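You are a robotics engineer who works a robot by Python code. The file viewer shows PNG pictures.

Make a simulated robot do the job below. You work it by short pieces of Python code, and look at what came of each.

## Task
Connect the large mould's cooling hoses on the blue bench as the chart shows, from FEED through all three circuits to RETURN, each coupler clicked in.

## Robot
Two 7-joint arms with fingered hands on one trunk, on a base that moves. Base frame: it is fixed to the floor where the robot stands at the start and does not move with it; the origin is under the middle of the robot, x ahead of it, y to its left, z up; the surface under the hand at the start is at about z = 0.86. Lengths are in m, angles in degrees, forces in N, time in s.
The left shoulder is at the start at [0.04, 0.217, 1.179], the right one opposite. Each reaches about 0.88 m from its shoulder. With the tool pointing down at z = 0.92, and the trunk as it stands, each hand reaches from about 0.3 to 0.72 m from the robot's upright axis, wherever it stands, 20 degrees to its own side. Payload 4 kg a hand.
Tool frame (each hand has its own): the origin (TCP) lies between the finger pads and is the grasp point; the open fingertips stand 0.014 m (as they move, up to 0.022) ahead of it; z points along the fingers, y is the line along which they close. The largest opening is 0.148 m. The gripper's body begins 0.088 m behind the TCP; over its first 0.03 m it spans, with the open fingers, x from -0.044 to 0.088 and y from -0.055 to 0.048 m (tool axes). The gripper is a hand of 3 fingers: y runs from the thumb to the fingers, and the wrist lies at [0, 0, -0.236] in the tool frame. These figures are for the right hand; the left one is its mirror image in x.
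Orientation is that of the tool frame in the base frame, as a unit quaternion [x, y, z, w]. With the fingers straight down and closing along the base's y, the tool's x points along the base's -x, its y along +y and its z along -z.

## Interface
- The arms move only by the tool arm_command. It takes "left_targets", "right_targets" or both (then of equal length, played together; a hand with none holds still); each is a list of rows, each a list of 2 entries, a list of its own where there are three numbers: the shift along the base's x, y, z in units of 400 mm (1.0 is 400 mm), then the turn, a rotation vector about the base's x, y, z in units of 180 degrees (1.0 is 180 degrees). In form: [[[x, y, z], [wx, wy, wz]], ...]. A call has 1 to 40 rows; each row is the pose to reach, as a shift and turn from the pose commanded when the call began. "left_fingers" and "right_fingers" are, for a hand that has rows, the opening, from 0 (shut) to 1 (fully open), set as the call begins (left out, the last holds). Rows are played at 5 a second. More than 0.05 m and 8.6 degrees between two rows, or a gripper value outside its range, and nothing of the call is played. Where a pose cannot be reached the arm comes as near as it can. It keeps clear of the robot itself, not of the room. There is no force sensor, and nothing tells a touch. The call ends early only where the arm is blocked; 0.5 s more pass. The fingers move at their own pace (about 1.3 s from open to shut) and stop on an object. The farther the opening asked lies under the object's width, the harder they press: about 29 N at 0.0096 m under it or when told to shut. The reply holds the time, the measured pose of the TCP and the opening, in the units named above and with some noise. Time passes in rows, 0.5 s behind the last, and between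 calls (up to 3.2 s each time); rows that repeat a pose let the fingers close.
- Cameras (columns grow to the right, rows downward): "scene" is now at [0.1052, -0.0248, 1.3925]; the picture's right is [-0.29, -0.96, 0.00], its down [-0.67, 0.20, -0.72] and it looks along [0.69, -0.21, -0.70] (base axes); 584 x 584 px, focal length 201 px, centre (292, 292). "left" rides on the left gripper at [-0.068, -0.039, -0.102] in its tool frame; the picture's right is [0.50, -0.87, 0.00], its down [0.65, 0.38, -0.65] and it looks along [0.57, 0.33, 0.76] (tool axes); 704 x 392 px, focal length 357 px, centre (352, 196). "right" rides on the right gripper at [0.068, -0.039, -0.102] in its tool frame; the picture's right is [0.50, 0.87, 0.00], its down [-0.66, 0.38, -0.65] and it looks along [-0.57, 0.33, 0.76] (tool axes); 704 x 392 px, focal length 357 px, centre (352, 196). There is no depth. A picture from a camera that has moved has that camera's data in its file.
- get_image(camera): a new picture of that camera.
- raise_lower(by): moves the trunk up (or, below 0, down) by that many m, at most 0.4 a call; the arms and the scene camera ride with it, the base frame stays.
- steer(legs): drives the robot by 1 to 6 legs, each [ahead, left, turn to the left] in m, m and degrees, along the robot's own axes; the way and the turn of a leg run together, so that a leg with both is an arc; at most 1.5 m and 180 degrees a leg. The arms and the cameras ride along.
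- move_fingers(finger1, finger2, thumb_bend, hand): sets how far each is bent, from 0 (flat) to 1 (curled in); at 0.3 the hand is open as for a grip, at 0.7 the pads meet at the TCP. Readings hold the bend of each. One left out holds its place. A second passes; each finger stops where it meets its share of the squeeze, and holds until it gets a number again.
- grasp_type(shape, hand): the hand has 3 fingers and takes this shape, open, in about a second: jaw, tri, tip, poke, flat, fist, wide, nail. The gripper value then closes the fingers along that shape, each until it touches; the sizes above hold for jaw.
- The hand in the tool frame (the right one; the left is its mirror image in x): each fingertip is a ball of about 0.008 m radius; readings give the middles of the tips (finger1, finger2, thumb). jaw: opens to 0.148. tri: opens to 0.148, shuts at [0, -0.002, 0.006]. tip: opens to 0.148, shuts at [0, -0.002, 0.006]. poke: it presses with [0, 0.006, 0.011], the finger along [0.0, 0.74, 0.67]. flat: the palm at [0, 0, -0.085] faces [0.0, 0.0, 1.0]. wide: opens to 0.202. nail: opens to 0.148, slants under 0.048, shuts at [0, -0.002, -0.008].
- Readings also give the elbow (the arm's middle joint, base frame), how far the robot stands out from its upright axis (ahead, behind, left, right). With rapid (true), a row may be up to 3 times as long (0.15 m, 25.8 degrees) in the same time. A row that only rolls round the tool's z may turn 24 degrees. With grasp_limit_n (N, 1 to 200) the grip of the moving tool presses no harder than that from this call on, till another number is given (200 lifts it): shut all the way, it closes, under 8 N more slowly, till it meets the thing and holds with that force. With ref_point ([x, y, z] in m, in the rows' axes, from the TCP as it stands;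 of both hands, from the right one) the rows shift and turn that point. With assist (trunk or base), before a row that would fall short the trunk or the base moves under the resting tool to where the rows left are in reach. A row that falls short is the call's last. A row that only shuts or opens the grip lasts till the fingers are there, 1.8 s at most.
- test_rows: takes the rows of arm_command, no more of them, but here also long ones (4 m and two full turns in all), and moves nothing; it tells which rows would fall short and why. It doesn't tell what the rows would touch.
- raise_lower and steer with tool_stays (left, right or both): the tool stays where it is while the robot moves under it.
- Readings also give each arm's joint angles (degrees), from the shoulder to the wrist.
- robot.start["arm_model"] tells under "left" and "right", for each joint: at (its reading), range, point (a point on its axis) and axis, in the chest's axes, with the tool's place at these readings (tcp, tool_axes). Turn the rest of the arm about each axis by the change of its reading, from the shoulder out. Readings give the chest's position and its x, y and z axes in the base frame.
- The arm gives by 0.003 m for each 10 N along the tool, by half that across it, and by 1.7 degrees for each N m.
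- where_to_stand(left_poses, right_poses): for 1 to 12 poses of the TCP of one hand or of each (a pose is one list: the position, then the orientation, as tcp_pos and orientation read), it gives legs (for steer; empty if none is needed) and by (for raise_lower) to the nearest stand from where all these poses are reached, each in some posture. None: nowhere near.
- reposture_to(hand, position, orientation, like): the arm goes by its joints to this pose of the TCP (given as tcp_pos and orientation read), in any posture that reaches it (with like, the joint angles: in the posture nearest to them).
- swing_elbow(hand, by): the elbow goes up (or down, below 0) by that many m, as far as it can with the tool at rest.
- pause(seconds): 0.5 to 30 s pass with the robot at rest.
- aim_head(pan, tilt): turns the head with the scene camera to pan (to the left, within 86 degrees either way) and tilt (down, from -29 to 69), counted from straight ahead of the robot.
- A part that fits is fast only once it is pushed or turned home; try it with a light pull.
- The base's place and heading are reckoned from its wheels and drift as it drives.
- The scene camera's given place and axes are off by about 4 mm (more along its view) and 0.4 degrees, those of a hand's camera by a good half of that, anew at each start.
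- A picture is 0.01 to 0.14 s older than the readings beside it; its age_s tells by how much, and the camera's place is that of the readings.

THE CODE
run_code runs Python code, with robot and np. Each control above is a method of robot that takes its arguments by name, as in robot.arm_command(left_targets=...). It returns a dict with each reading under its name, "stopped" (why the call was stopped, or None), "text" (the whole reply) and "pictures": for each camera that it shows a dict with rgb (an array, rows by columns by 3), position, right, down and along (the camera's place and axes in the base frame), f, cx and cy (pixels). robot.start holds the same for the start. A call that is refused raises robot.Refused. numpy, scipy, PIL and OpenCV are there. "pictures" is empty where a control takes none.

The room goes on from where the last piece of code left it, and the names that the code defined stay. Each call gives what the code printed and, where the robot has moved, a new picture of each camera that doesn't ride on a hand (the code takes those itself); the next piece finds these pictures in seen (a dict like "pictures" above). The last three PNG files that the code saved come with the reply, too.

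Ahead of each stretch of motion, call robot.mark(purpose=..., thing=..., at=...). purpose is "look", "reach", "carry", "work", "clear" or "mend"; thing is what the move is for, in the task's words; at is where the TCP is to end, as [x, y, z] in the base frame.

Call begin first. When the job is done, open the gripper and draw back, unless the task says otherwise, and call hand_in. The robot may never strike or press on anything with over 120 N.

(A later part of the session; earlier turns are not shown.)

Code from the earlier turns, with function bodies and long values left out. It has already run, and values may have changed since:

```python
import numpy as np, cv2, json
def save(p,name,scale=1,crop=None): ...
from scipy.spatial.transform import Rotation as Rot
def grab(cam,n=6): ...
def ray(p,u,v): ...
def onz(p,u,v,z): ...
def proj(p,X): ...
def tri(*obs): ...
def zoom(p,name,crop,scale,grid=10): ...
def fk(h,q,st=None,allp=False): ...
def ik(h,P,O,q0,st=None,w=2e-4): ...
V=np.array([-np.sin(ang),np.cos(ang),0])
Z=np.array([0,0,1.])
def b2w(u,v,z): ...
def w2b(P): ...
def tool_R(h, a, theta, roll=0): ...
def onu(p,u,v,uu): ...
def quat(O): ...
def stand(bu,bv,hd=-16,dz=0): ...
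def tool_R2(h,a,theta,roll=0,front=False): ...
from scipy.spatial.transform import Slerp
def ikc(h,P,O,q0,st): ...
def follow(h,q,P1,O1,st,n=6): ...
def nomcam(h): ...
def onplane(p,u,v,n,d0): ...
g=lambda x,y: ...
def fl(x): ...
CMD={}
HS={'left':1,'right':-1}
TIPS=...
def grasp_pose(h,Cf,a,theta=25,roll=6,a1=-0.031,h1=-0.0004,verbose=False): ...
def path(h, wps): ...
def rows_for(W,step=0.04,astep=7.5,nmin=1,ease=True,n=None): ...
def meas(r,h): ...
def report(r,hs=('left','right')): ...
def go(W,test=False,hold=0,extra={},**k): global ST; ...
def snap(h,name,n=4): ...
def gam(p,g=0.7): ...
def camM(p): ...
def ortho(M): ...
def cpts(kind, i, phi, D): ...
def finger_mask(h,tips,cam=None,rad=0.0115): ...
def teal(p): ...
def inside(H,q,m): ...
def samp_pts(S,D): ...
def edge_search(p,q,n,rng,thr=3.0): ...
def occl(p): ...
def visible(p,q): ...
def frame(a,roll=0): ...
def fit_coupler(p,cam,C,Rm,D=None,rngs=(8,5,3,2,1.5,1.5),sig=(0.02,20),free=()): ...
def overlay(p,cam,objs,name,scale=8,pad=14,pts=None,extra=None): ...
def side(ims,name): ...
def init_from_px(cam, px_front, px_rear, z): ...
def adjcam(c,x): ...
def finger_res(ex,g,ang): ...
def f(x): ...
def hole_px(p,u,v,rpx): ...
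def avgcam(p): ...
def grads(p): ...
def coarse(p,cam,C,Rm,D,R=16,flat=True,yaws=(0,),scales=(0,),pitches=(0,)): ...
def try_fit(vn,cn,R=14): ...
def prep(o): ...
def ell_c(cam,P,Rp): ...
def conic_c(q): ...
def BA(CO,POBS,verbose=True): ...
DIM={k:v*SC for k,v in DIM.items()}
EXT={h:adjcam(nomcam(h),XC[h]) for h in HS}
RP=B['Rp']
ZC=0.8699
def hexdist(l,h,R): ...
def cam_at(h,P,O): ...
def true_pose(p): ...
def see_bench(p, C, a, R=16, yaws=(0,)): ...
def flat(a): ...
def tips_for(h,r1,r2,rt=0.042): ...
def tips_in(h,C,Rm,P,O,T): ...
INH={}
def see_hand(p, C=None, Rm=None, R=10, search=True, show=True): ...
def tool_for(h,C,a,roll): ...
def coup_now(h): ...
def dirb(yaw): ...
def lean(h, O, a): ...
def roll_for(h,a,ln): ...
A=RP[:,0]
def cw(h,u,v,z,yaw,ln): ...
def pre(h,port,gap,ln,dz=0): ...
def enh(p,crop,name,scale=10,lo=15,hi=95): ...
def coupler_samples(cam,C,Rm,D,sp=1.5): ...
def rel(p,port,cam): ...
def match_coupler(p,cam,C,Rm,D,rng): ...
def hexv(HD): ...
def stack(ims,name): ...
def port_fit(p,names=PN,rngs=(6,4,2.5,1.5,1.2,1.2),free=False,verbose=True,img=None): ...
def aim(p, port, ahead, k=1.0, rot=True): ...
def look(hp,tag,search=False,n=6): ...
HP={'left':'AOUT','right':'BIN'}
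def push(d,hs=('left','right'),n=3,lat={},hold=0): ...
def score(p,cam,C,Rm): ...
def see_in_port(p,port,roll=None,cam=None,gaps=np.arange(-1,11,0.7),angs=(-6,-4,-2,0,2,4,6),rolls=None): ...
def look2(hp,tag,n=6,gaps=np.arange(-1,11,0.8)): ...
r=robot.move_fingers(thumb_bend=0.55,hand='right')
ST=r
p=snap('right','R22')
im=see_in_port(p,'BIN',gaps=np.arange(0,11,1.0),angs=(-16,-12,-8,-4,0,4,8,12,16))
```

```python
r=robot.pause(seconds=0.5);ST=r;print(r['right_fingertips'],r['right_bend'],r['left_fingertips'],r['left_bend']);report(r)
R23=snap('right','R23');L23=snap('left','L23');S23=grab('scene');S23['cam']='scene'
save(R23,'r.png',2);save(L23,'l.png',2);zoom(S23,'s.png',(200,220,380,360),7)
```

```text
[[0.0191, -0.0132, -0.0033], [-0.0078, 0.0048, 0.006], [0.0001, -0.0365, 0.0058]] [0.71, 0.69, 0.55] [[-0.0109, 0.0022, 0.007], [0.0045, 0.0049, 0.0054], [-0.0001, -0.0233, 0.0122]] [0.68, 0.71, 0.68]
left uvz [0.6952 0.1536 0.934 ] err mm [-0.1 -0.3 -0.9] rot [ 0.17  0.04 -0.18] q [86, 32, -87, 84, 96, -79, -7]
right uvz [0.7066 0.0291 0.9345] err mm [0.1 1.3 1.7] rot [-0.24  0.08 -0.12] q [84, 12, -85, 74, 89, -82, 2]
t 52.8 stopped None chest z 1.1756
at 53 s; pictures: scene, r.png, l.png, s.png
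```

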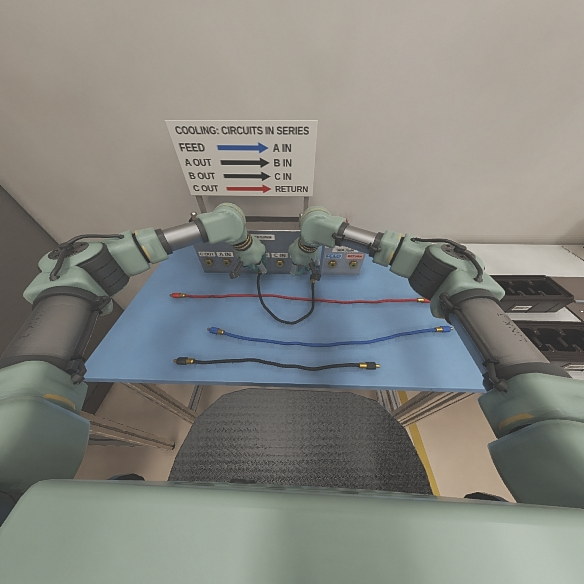

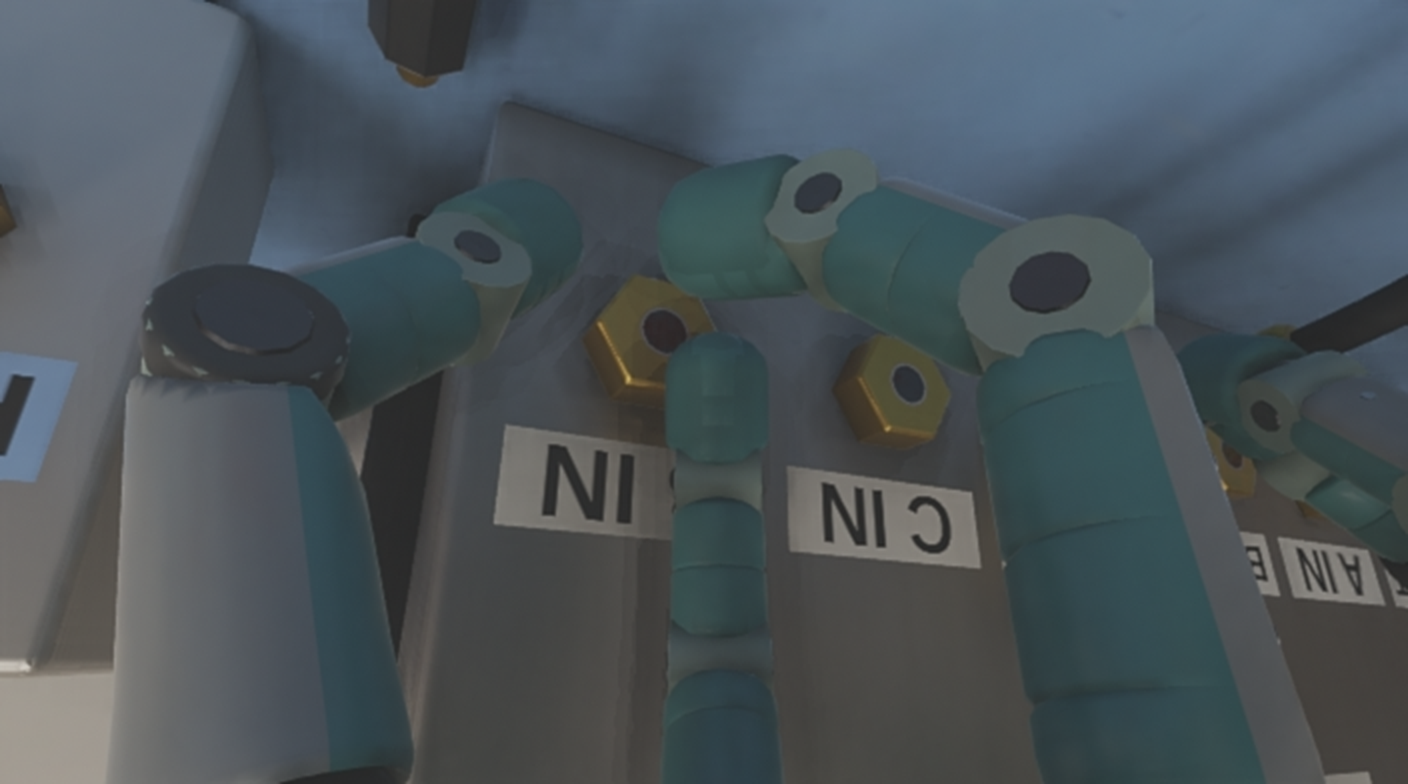

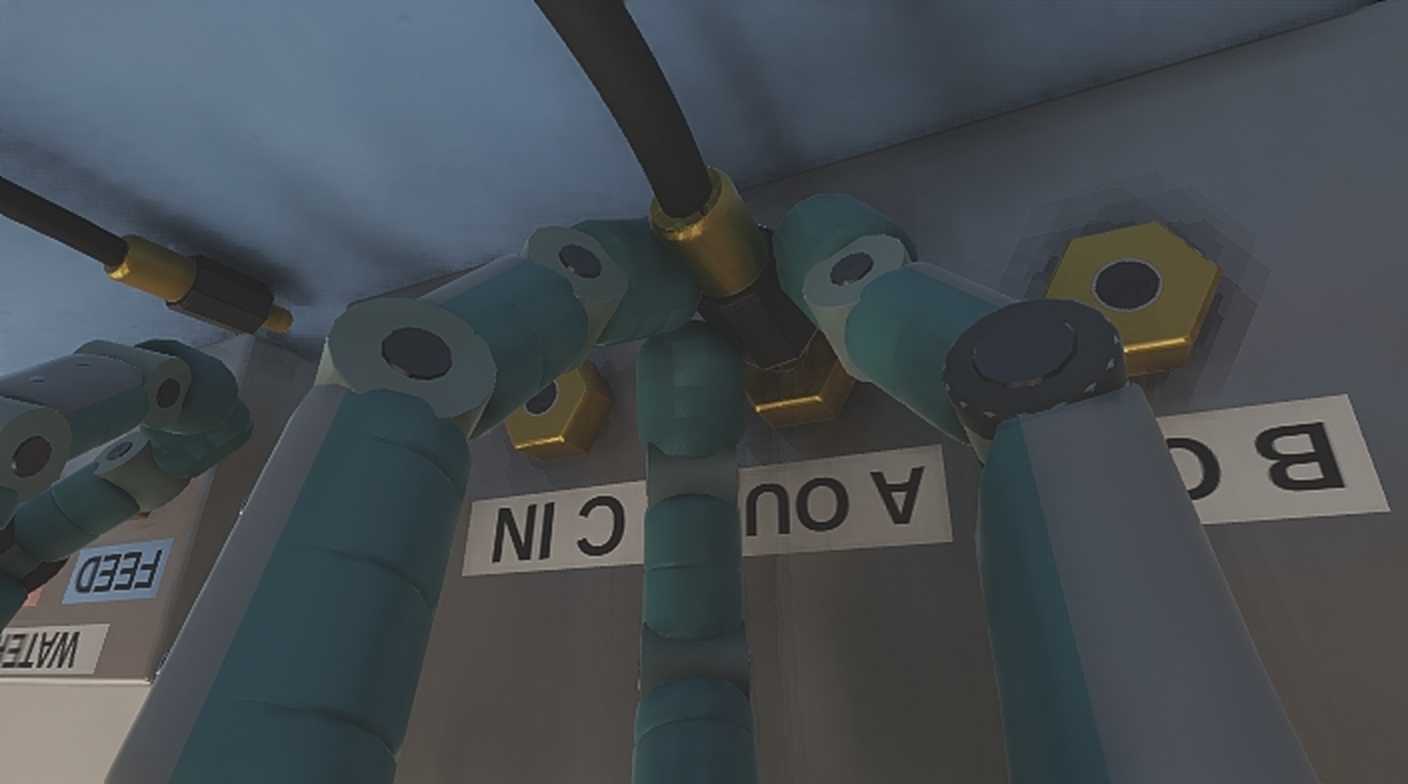

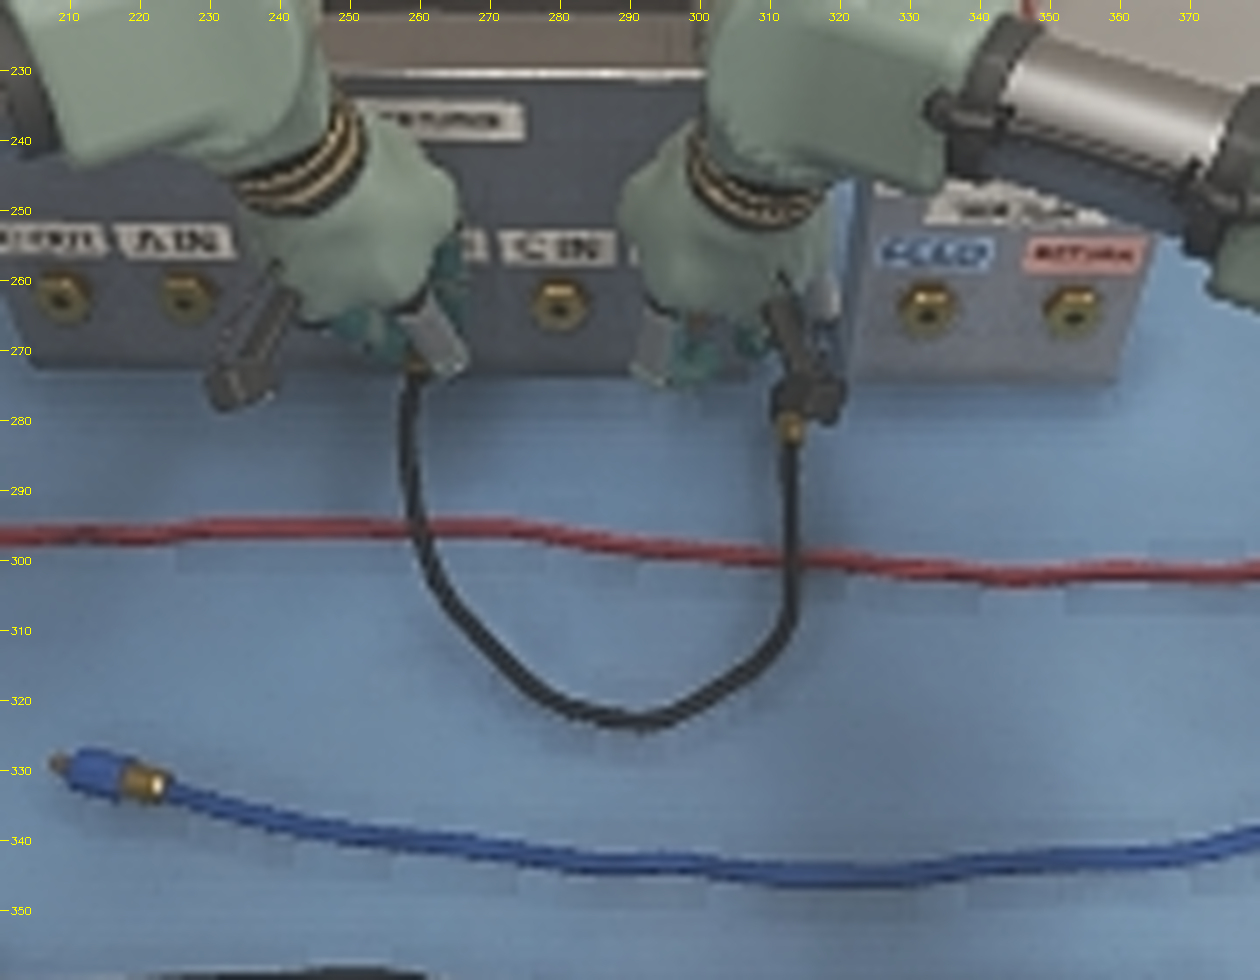

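```python
print(w2b(ST['chest position']),ST['chest axes'][2])
L23=snap('left','L23',12);L23['inh']=INH['left'];cam=port_fit(L23)
Pn=onz(cam,140,159,ZC);Pr=onz(cam,59,128,ZC+0.002);print(w2b(Pn),w2b(Pr))
a=(Pn-Pr)/np.linalg.norm(Pn-Pr);C=Pn-a*0.009
best=None
for ro in (-20,-10,0,10,20):
    C1,R1_=coarse(L23,cam,C,frame(a,ro),DIM,6,flat=False,yaws=(-4,0,4),pitches=(-4,0,4))
    C1,R1_,D,I=fit_coupler(L23,cam,C1,R1_,rngs=(3,2,1.5,1.5),sig=(0.01,[10,5,8]),free=('nose','rn','cn'));s_=score(L23,cam,C1,R1_)
    print(ro,w2b(C1),w2b(R1_[:,0]),R1_[2,1].round(2),{k:round(D[k]*1e3,2) for k in ('nose','rn','cn')},I['n'],round(I['rms'],2),round(s_,2))
    if best is None or s_>best[0]: best=(s_,C1,R1_,D)
_,CF,RF,D=best
side([overlay(L23,cam,[(CF,RF,D)],None,10,pad=10)],'a.png');enh(L23,(95,120,160,180),'b.png',16,10,130)
```

```text
[0.0446 0.0236 1.1756] [0.0055, -0.0009, 1.0]
left cam shift [ 0.33  0.19  0.13 -0.06  0.02  0.17  0.11 -0.01 -0.01 -0.01] {'BOUT': (48, 98, 0.16), 'AOUT': (0, 44, 0.16), 'CIN': (29, 60, 0.1)}
[ 0.7297 -0.0284  0.8699] [ 0.6818 -0.0344  0.8719]
-20 [ 0.7219 -0.0289  0.871 ] [ 0.9976  0.0367 -0.0583] -0.04 {'nose': np.float64(10.86), 'rn': np.float64(4.21), 'cn': np.float64(1.33)} 183 0.23 4.71
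-10 [ 0.7218 -0.0292  0.8709] [ 0.9977  0.0266 -0.0628] 0.16 {'nose': np.float64(11.11), 'rn': np.float64(4.25), 'cn': np.float64(1.35)} 187 0.21 4.7
0 [ 0.7218 -0.0293  0.8709] [ 0.9977  0.0258 -0.0629] 0.16 {'nose': np.float64(11.13), 'rn': np.float64(4.24), 'cn': np.float64(1.33)} 187 0.2 4.7
10 [ 0.7218 -0.0293  0.8708] [ 0.9977  0.0261 -0.0629] 0.16 {'nose': np.float64(11.13), 'rn': np.float64(4.24), 'cn': np.float64(1.33)} 187 0.19 4.7
20 [ 0.7218 -0.0293  0.8708] [ 0.9977  0.0259 -0.063 ] 0.16 {'nose': np.float64(11.13), 'rn': np.float64(4.24), 'cn': np.float64(1.32)} 188 0.19 4.7
at 53 s; pictures: a.png, b.png
```

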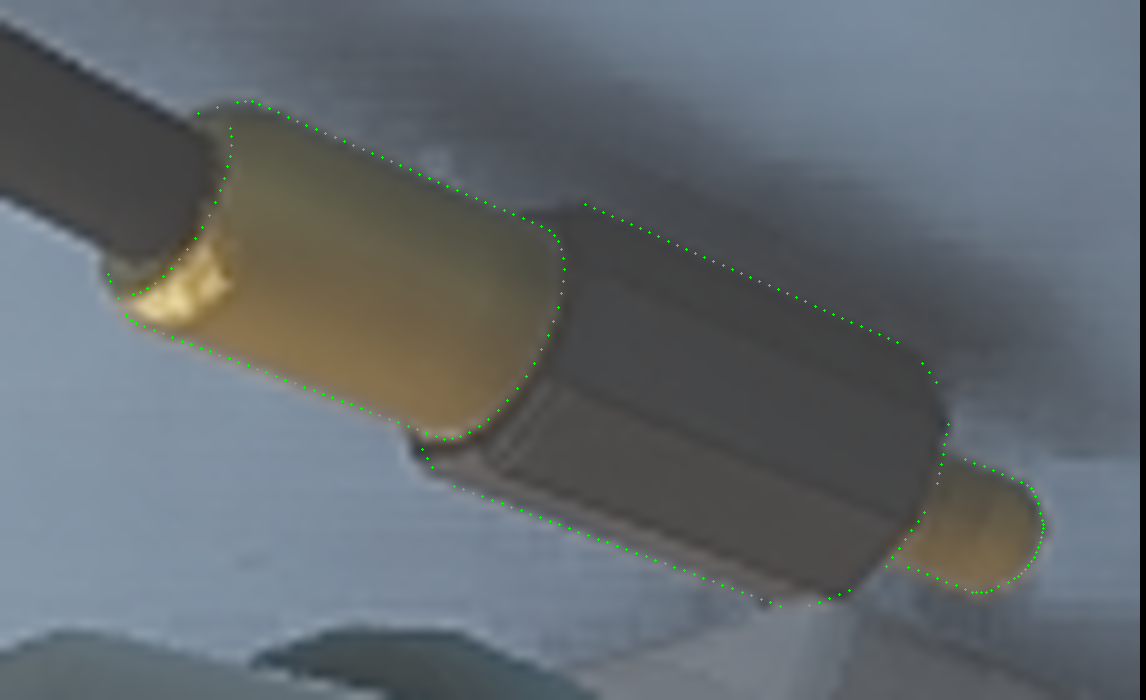

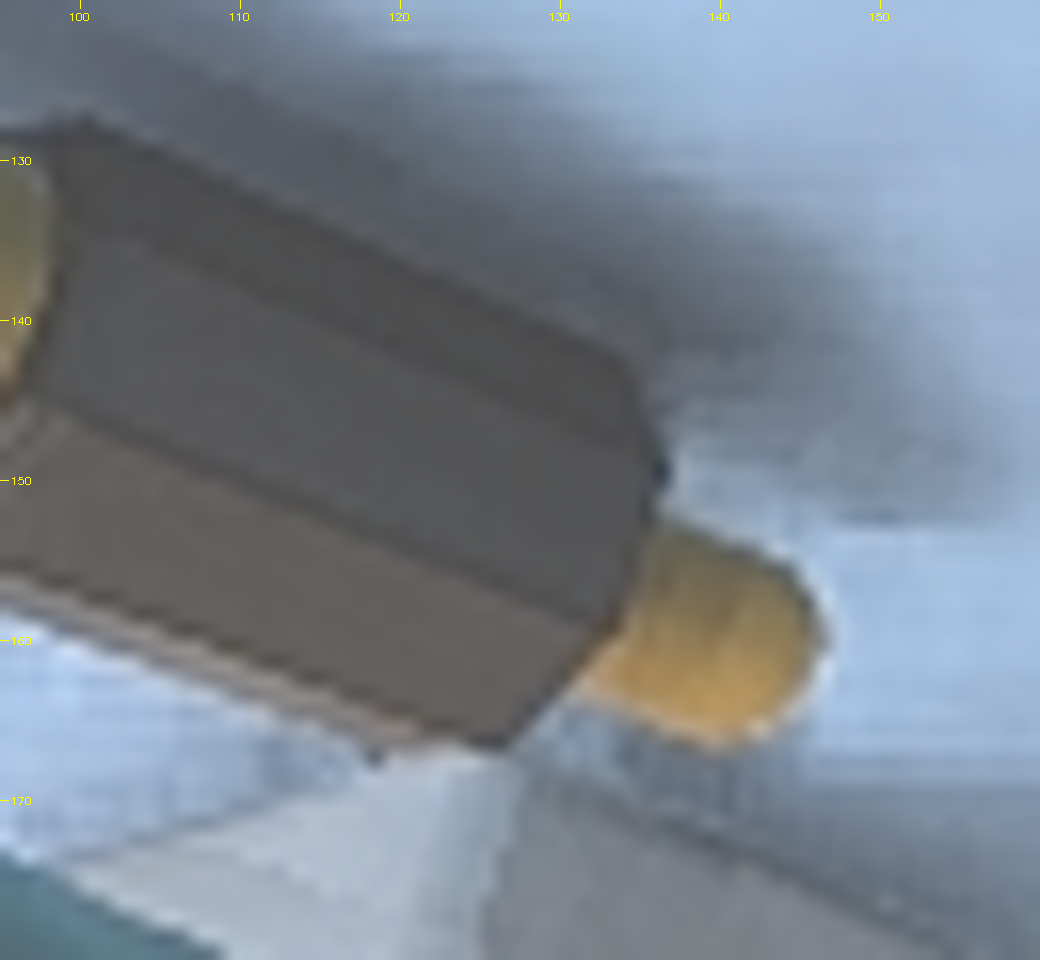

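```python
DIM.update(nose=0.0111,rn=0.00424,cn=0.0013)
R1S,R2S=0.0085,0.0115
for h in HS: TIPS[h]=tips_for(h,R1S,R2S,0.039)
for a1 in (-0.037,-0.038):
  for roll in (1,3): grasp_pose('right',CF,flat(RF[:,0]),theta=20,roll=roll,a1=a1,h1=-0.0015,verbose=True)
a=flat(RF[:,0]);C=CF.copy();C[2]=0.8705
P,O=grasp_pose('right',C,a,theta=20,roll=2,a1=-0.0375,h1=-0.0015,verbose=True)
l=np.cross(Z,a)
W={'right':[(0.5*(CMD['right'][0]+P)-0.012*A+0.018*Z-0.01*l,Slerp([0,1],Rot.from_matrix([CMD['right'][1],O]))(0.6).as_matrix()),(P+0.026*Z+0.004*l-0.004*a,O),(P+0.007*Z+0.004*l,O)]}
robot.mark(purpose="mend",thing="black hose, fallen right coupler",at=fl(W['right'][-1][0]))
r=robot.move_fingers(finger1=0.697,finger2=0.681,thumb_bend=0.53,hand='right');ST=r;print(r['right_fingertips'],r['right_bend'])
go(W,test=True,step=0.022)
```

```text
right psi -1.2 tips a,l,h mm [[-37.0, -15.3, -1.5], [-20.8, -17.0, 4.4], [-29.2, 27.9, 0.6]] thumb shut [-29.4  18.    0.7]
right psi -1.9 tips a,l,h mm [[-37.0, -15.3, -1.5], [-20.8, -17.0, 4.5], [-28.7, 27.8, -0.7]] thumb shut [-29.   18.   -0.3]
right psi -1.2 tips a,l,h mm [[-38.0, -15.3, -1.5], [-21.8, -17.0, 4.4], [-30.2, 27.9, 0.6]] thumb shut [-30.4  18.    0.7]
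right psi -1.9 tips a,l,h mm [[-38.0, -15.3, -1.5], [-21.8, -17.0, 4.5], [-29.7, 27.8, -0.7]] thumb shut [-30.   18.   -0.3]
right psi -1.6 tips a,l,h mm [[-37.5, -15.3, -1.5], [-21.3, -17.0, 4.5], [-29.5, 27.9, -0.1]] thumb shut [-29.7  18.    0.2]
[[0.0072, 0.0048, 0.0046], [-0.0106, 0.0058, 0.0064], [-0.0004, -0.0387, 0.0062]] [0.7, 0.68, 0.54]
4 rows: every row is in reach
right fingertips at the last pose, as now bent (base frame): [[0.653, -0.198, 0.877], [0.67, -0.201, 0.882], [0.652, -0.243, 0.877]]
at 54 s; pictures: scene
```

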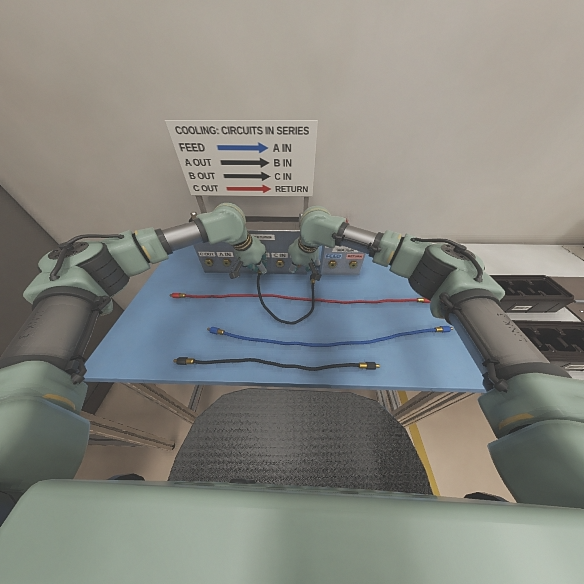

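```python
r=go(W,step=0.022)
def see_bench2(p,C,Rm,R=12,yaws=(0,)):
    h=p['cam'];Pt,Ot=true_pose(p);cam=cam_at(h,p['cmd'][0],Ot)
    C,Rm=coarse(p,cam,C,Rm,DIM,R,yaws=yaws,scales=(-0.004,0,0.004),flat=False)
    C,Rm,D,I=fit_coupler(p,cam,C,Rm,rngs=(4,3,2,1.5,1.5),sig=(0.01,[8,4,8]))
    print(h,'coupler',w2b(C),'axis',w2b(Rm[:,0]),'n',I['n'],'rms',round(I['rms'],2),'track mm',(w2b(Pt-p['cmd'][0])*1e3).round(1),'tips',tips_in(h,C,frame(Rm[:,0]),p['cmd'][0],Ot,p['st'][h+'_fingertips']))
    INH[h]=(Ot.T@(C-p['cmd'][0]),Ot.T@Rm)
    return C,Rm,overlay(p,cam,[(C,Rm,DIM)],None,6,pad=35)
p=snap('right','R24');CR,RR,im=see_bench2(p,CF,RF);side([im],'a.png');save(p,'r.png',2)
```

```text
4 rows
right uvz [ 0.6888 -0.0148  0.883 ] err mm [-0.1  0.4 -1. ] rot [-0.09 -0.09  0.17] q [82, 13, -89, 72, 92, -89, -5]
t 55.5 stopped None chest z 1.1756
right coupler [ 0.7209 -0.0319  0.8715] axis [ 0.9976  0.0046 -0.0688] n 153 rms 0.32 track mm [ 0.1  0.1 -0.5] tips [[-38.7, -21.3, 0.6], [-20.9, -23.4, 8.9], [-27.5, 21.5, 4.1]]
at 55 s; pictures: scene, a.png, r.png
```

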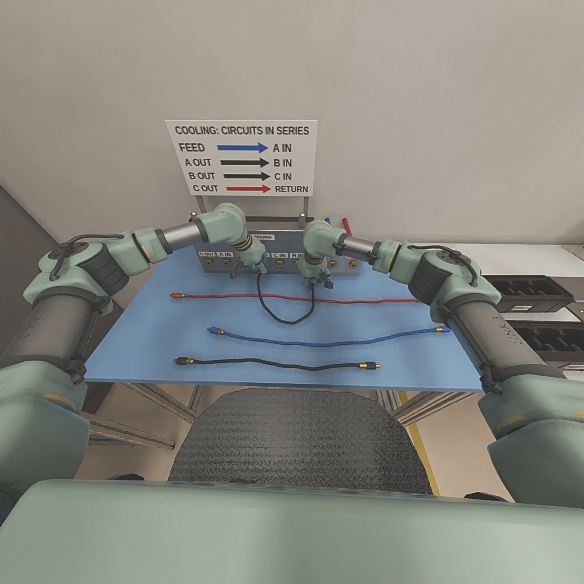

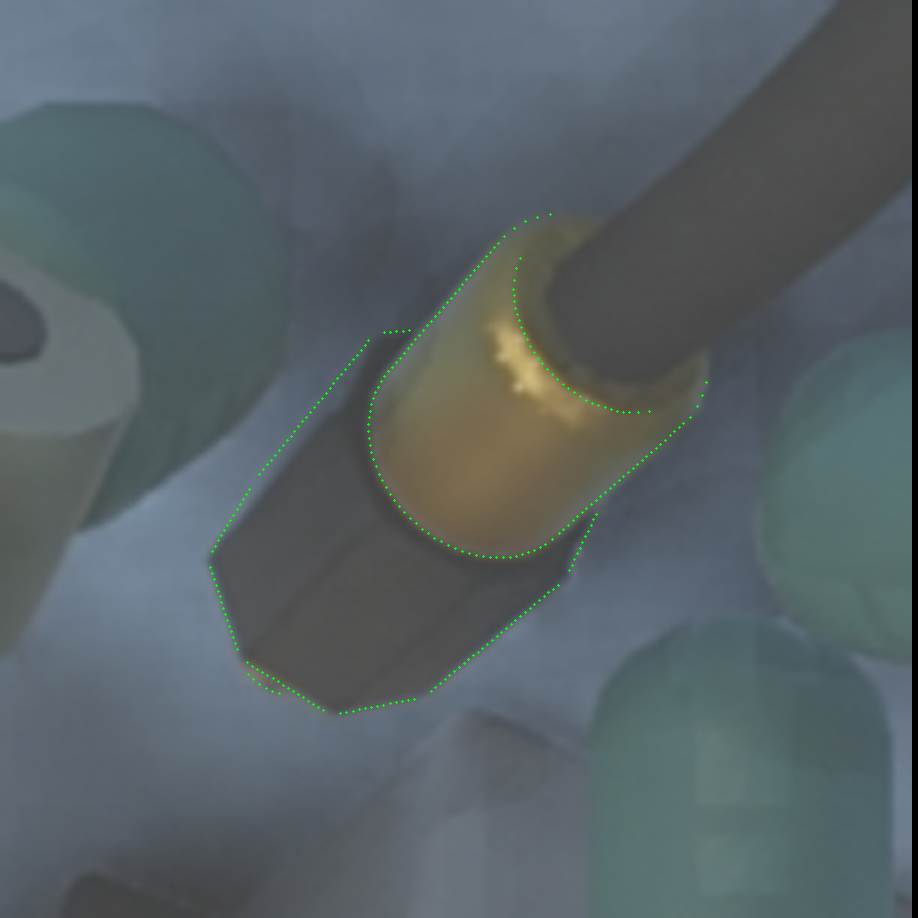

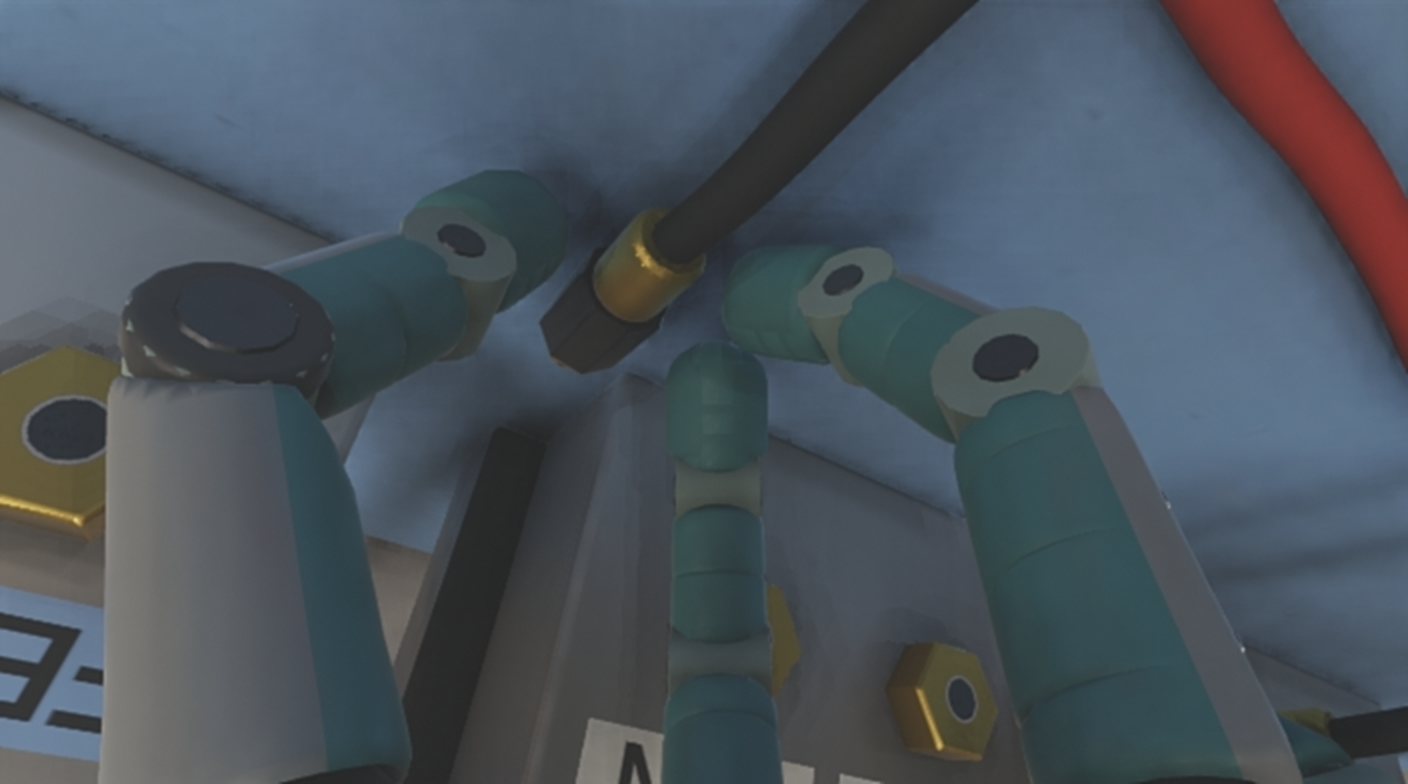

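```python
P,O=grasp_pose('right',CR,RR[:,0],theta=22,roll=-1,a1=-0.038,h1=-0.0036,verbose=True)
robot.mark(purpose="mend",thing="black hose, fallen right coupler",at=fl(P))
r=go({'right':[(P,O)]},nmin=2)
p=snap('right','R25');CR,RR,im=see_bench2(p,CR,RR,R=8)
r=robot.move_fingers(thumb_bend=0.74,hand='right');ST=r;print(r['right_fingertips'],r['right_bend']);report(r,('right',))
INH['right']=(INH['right'][0]+np.array([0,0.005,0.001]),INH['right'][1])
p=snap('right','R26');side([im,see_hand(p,R=12)],'a.png')
```

```text
right psi -1.8 tips a,l,h mm [[-38.0, -14.9, -3.6], [-22.0, -17.1, 2.8], [-29.9, 28.0, 0.4]] thumb shut [-30.2  18.    0.1]
2 rows
right uvz [ 0.6875 -0.019   0.8781] err mm [-0.5  2.  -0.5] rot [0.1  0.   0.34] q [83, 11, -90, 69, 95, -92, -4]
t 56.3 stopped None chest z 1.1756
right coupler [ 0.7213 -0.0327  0.87  ] axis [ 0.9976  0.0033 -0.0697] n 172 rms 0.23 track mm [ 0.7  1.3 -0. ] tips [[-39.8, -15.9, -3.6], [-21.7, -17.9, 4.1], [-29.7, 27.0, 1.7]]
[[0.0089, 0.0087, 0.0069], [-0.0107, 0.0096, 0.0072], [-0.0001, -0.0151, 0.0091]] [0.67, 0.66, 0.69]
right uvz [ 0.6887 -0.019   0.8794] err mm [0.7 2.1 0.8] rot [0.1  0.   0.34] q [83, 11, -90, 69, 95, -92, -4]
t 57.6 stopped None chest z 1.1765
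right in hand [-29.76  -3.61  20.24] axis [-0.938  -0.0364  0.3447] | world yaw 0.2 pitch -2.1 roll 6.3 n 93 rms 0.28
    tips [[-41.3, -10.6, -2.3], [-22.9, -13.0, 3.9], [-31.2, 12.5, 1.9]] [0.67, 0.66, 0.69]
at 58 s; pictures: scene, a.png
```

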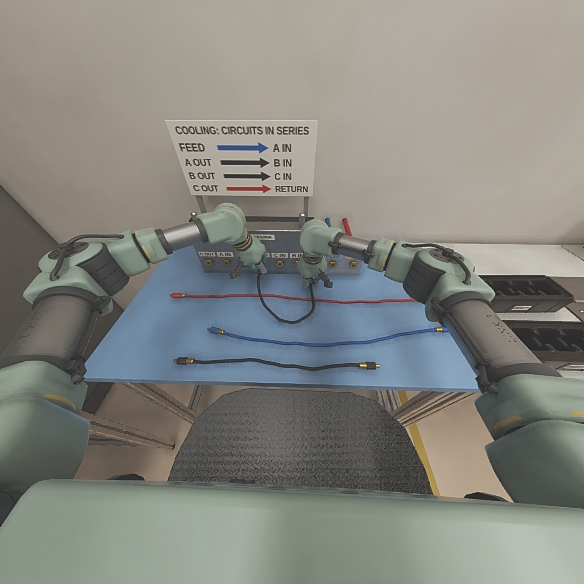

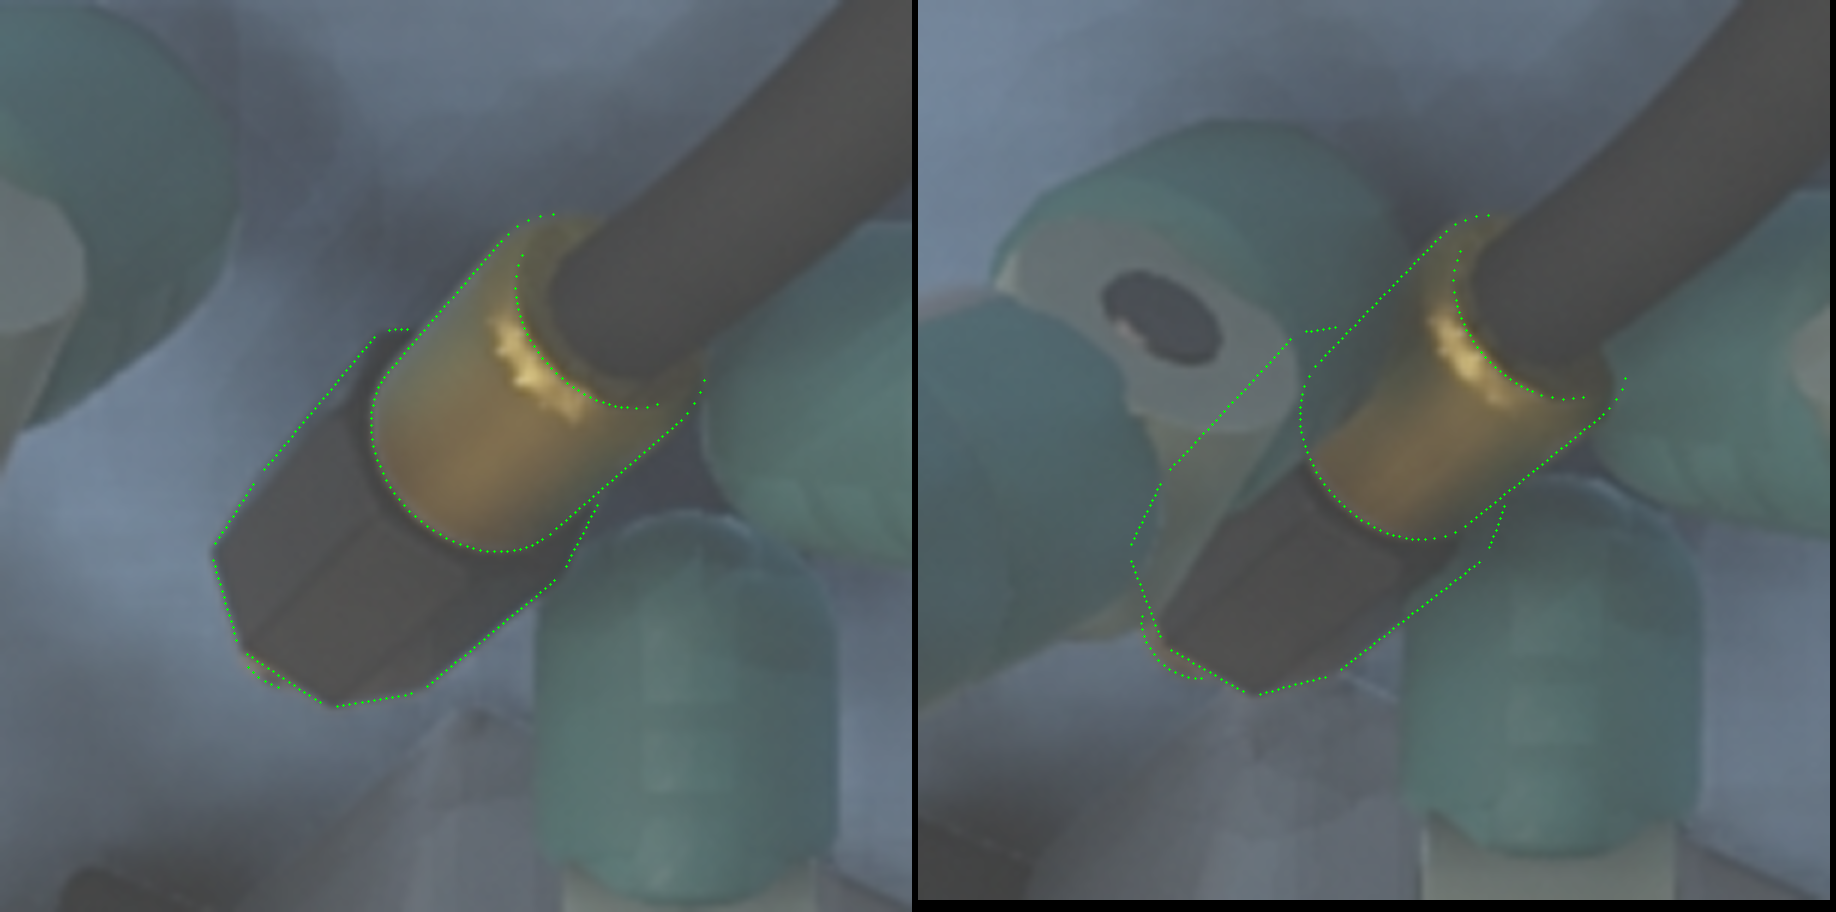

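```python
Cn,Rn=coup_now('right');print(w2b(Cn))
tgt=pre('right','BIN',0.012,10)
mid=(CMD['right'][0]+0.022*Z-0.012*A+0.008*V,CMD['right'][1])
mid2=(tgt[0]-0.012*A-0.012*V-0.004*Z,tgt[1])
robot.mark(purpose="mend",thing="black hose, right coupler to B IN",at=fl(tgt[0]))
r=go({'right':[mid,mid2,tgt]},step=0.025);print(r['right_fingertips'],r['right_bend'])
ps=look({'right':'BIN'},'27',search=True);save(ps['right'],'r.png',2)
```

```text
[ 0.7227 -0.0237  0.8686]
4 rows
right uvz [0.671  0.0255 0.9282] err mm [ 0.5 -1.  -0.9] rot [-0.06 -0.06  0.13] q [85, 13, -86, 78, 96, -88, 2]
t 59.0 stopped None chest z 1.1765
[[0.0095, 0.0083, 0.0054], [-0.0098, 0.0086, 0.0071], [0.0, -0.0155, 0.0088]] [0.68, 0.67, 0.69]
right in hand [-29.46  -4.45  20.29] axis [-0.9329 -0.0115  0.36  ] | world yaw 1.8 pitch -0.7 roll 18.8 n 91 rms 0.38
    tips [[-41.9, -12.1, -2.2], [-23.2, -13.5, 3.0], [-31.5, 11.2, 2.0]] [0.68, 0.67, 0.69]
right cam shift [-0.55 -0.17  0.63  0.08  0.14  0.03 -0.08 -0.02 -0.01  0.  ] {'CIN': (48, 43, 0.1), 'BIN': (33, 56, 0.13), 'FEED': (0, 30, 0.2)}
right BIN nose tip (ahead,left,up) mm [-10.72  -0.98  -1.73] yaw 1.7 pitch -0.8 | tcp-cmd [ 1.5 -0.6 -1.2]
at 59 s; pictures: scene, a.png, b.png, r.png
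```

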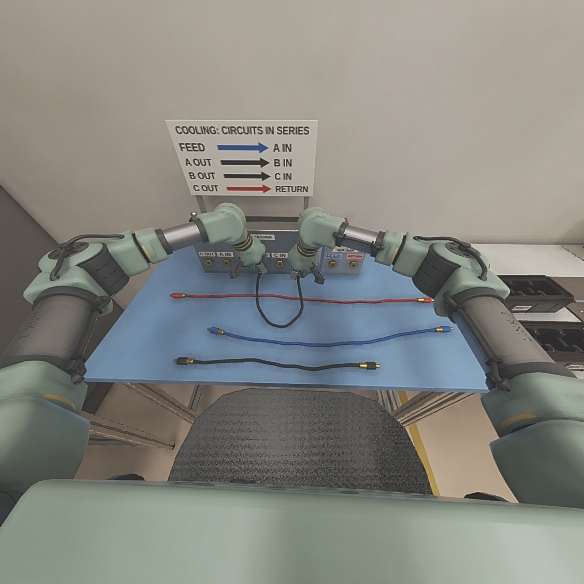

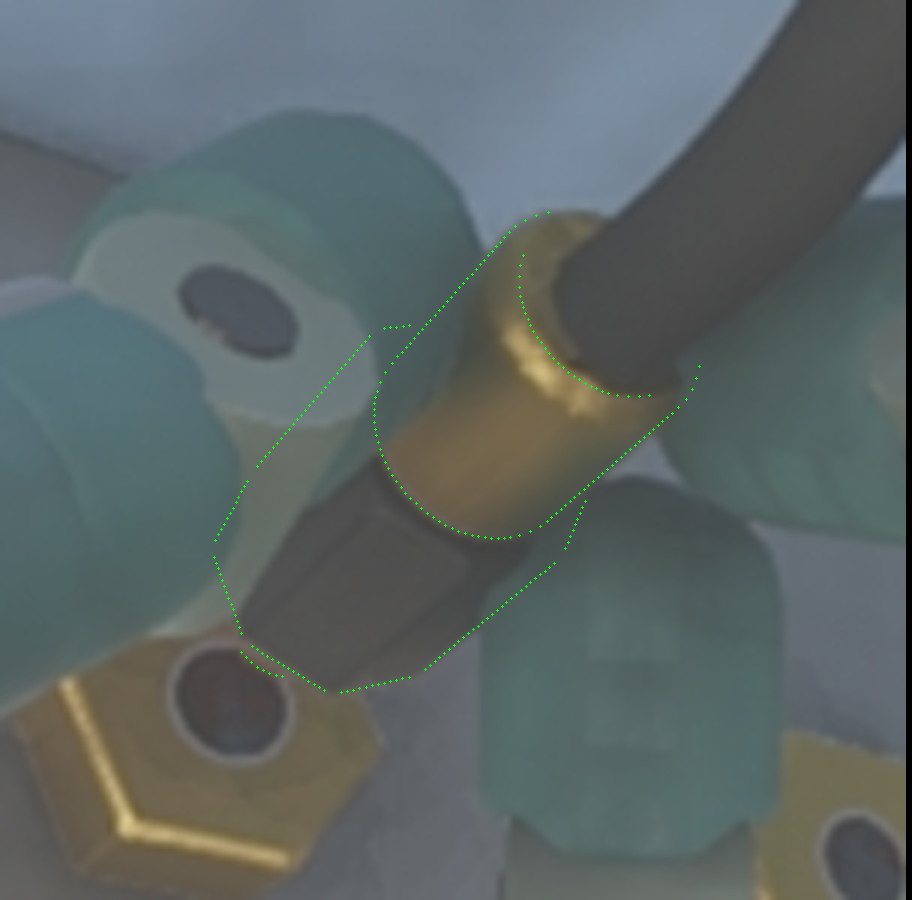

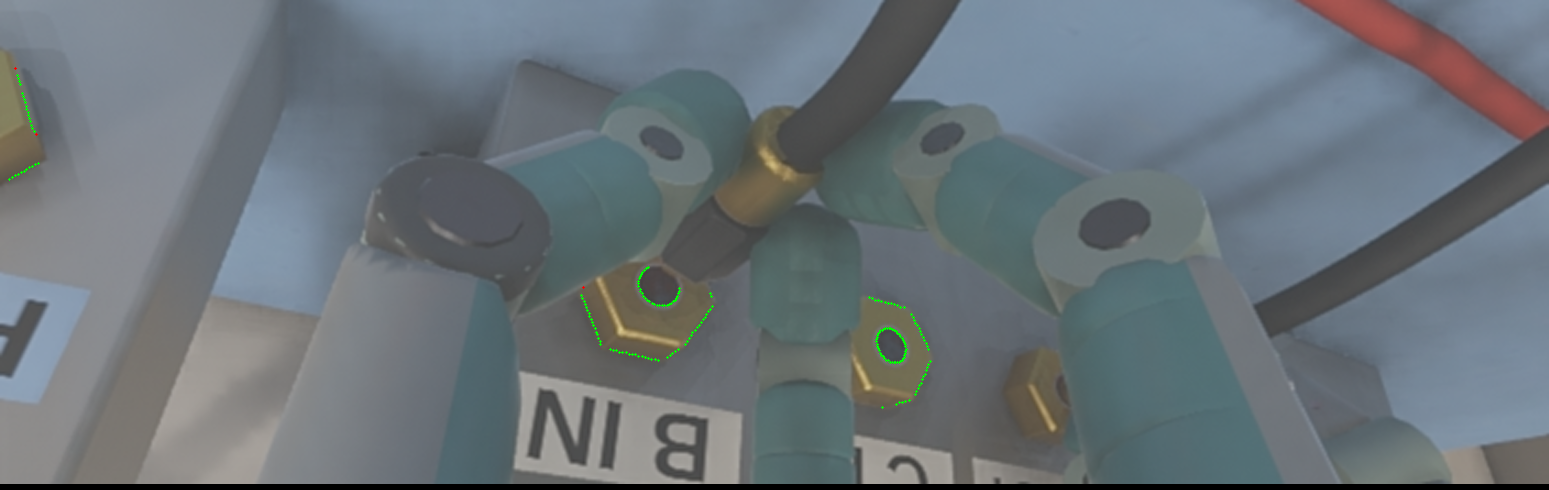

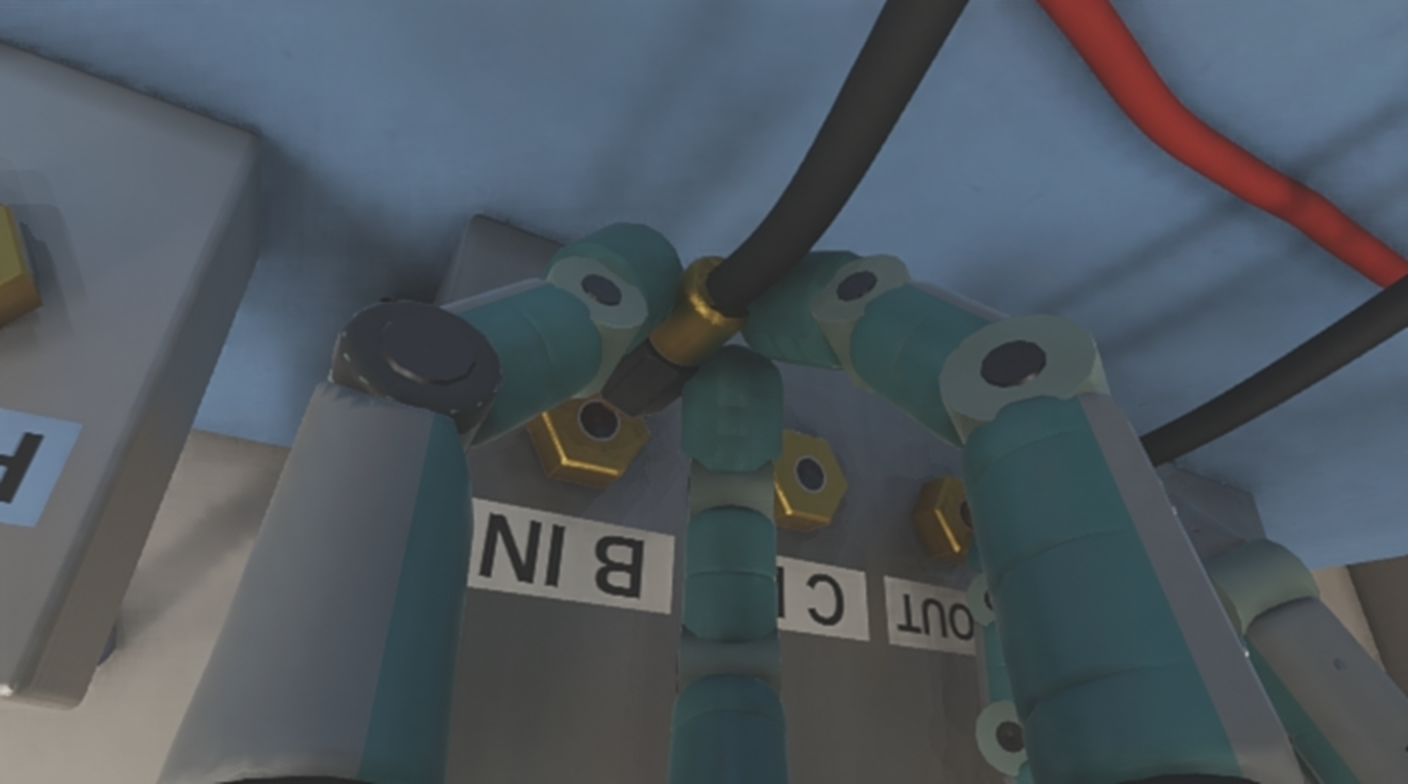

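```python
pR=ps['right']
pL=snap('left','L27');pL['inh']=INH['left'];camL=port_fit(pL)
P,M,d=rel(pR,'BIN',pR['camw']);Cw=P+M@INH['right'][0];Rw=M@INH['right'][1]
side([overlay(pL,camL,[(Cw,Rw,DIM)],None,8,pad=25)],'c.png')
W={'right':[aim(pR,'BIN',-0.003,0.8),aim(pR,'BIN',0.009,0.8)]}
W['right']=[(P_-0.0003*Z,O_) for P_,O_ in W['right']]
robot.mark(purpose="work",thing="black hose coupler into B IN",at=fl(W['right'][-1][0]))
r=go(W,nmin=6,ease=False);print(r['right_fingertips'],r['right_bend'])
ps=look2({'right':'BIN'},'28')
```

```text
left cam shift [ 0.51  0.15  0.15 -0.04  0.02  0.13  0.12 -0.01 -0.02 -0.  ] {'BOUT': (48, 96, 0.15), 'AOUT': (0, 41, 0.18), 'CIN': (29, 61, 0.16)}
right BIN nose tip (ahead,left,up) mm [-10.72  -0.98  -1.73] yaw 1.7 pitch -0.8 | tcp-cmd [ 1.5 -0.6 -1.2]
right BIN nose tip (ahead,left,up) mm [-10.72  -0.98  -1.73] yaw 1.7 pitch -0.8 | tcp-cmd [ 1.5 -0.6 -1.2]
right BIN nose tip (ahead,left,up) mm [-10.72  -0.98  -1.73] yaw 1.7 pitch -0.8 | tcp-cmd [ 1.5 -0.6 -1.2]
6 rows
right uvz [0.6887 0.0287 0.9289] err mm [-1.7 -0.1 -0.7] rot [-0.14  0.39  0.07] q [84, 11, -86, 73, 95, -88, 0]
t 60.8 stopped None chest z 1.1764
[[0.0095, 0.0083, 0.0054], [-0.0085, 0.0092, 0.0052], [0.0002, -0.0166, 0.0085]] [0.68, 0.67, 0.68]
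right BIN sleeve front (ahead,left,up) mm [-4.28  0.22 -0.14] yaw -0.7 pitch 1.6 roll 19.6 score 3.17 rms 0.25 86
    tcp-cmd [-2.  -0.2 -0.7] in hand [-30.5  -4.4  20.7] tips [[-43.0, -12.0, -0.9], [-26.1, -14.3, 4.9], [-32.8, 12.3, 3.7]]
chest [0.0445 0.0211 1.1764] [0.0046, -0.0007, 1.0]
at 61 s; pictures: scene, c.png, a.png
```

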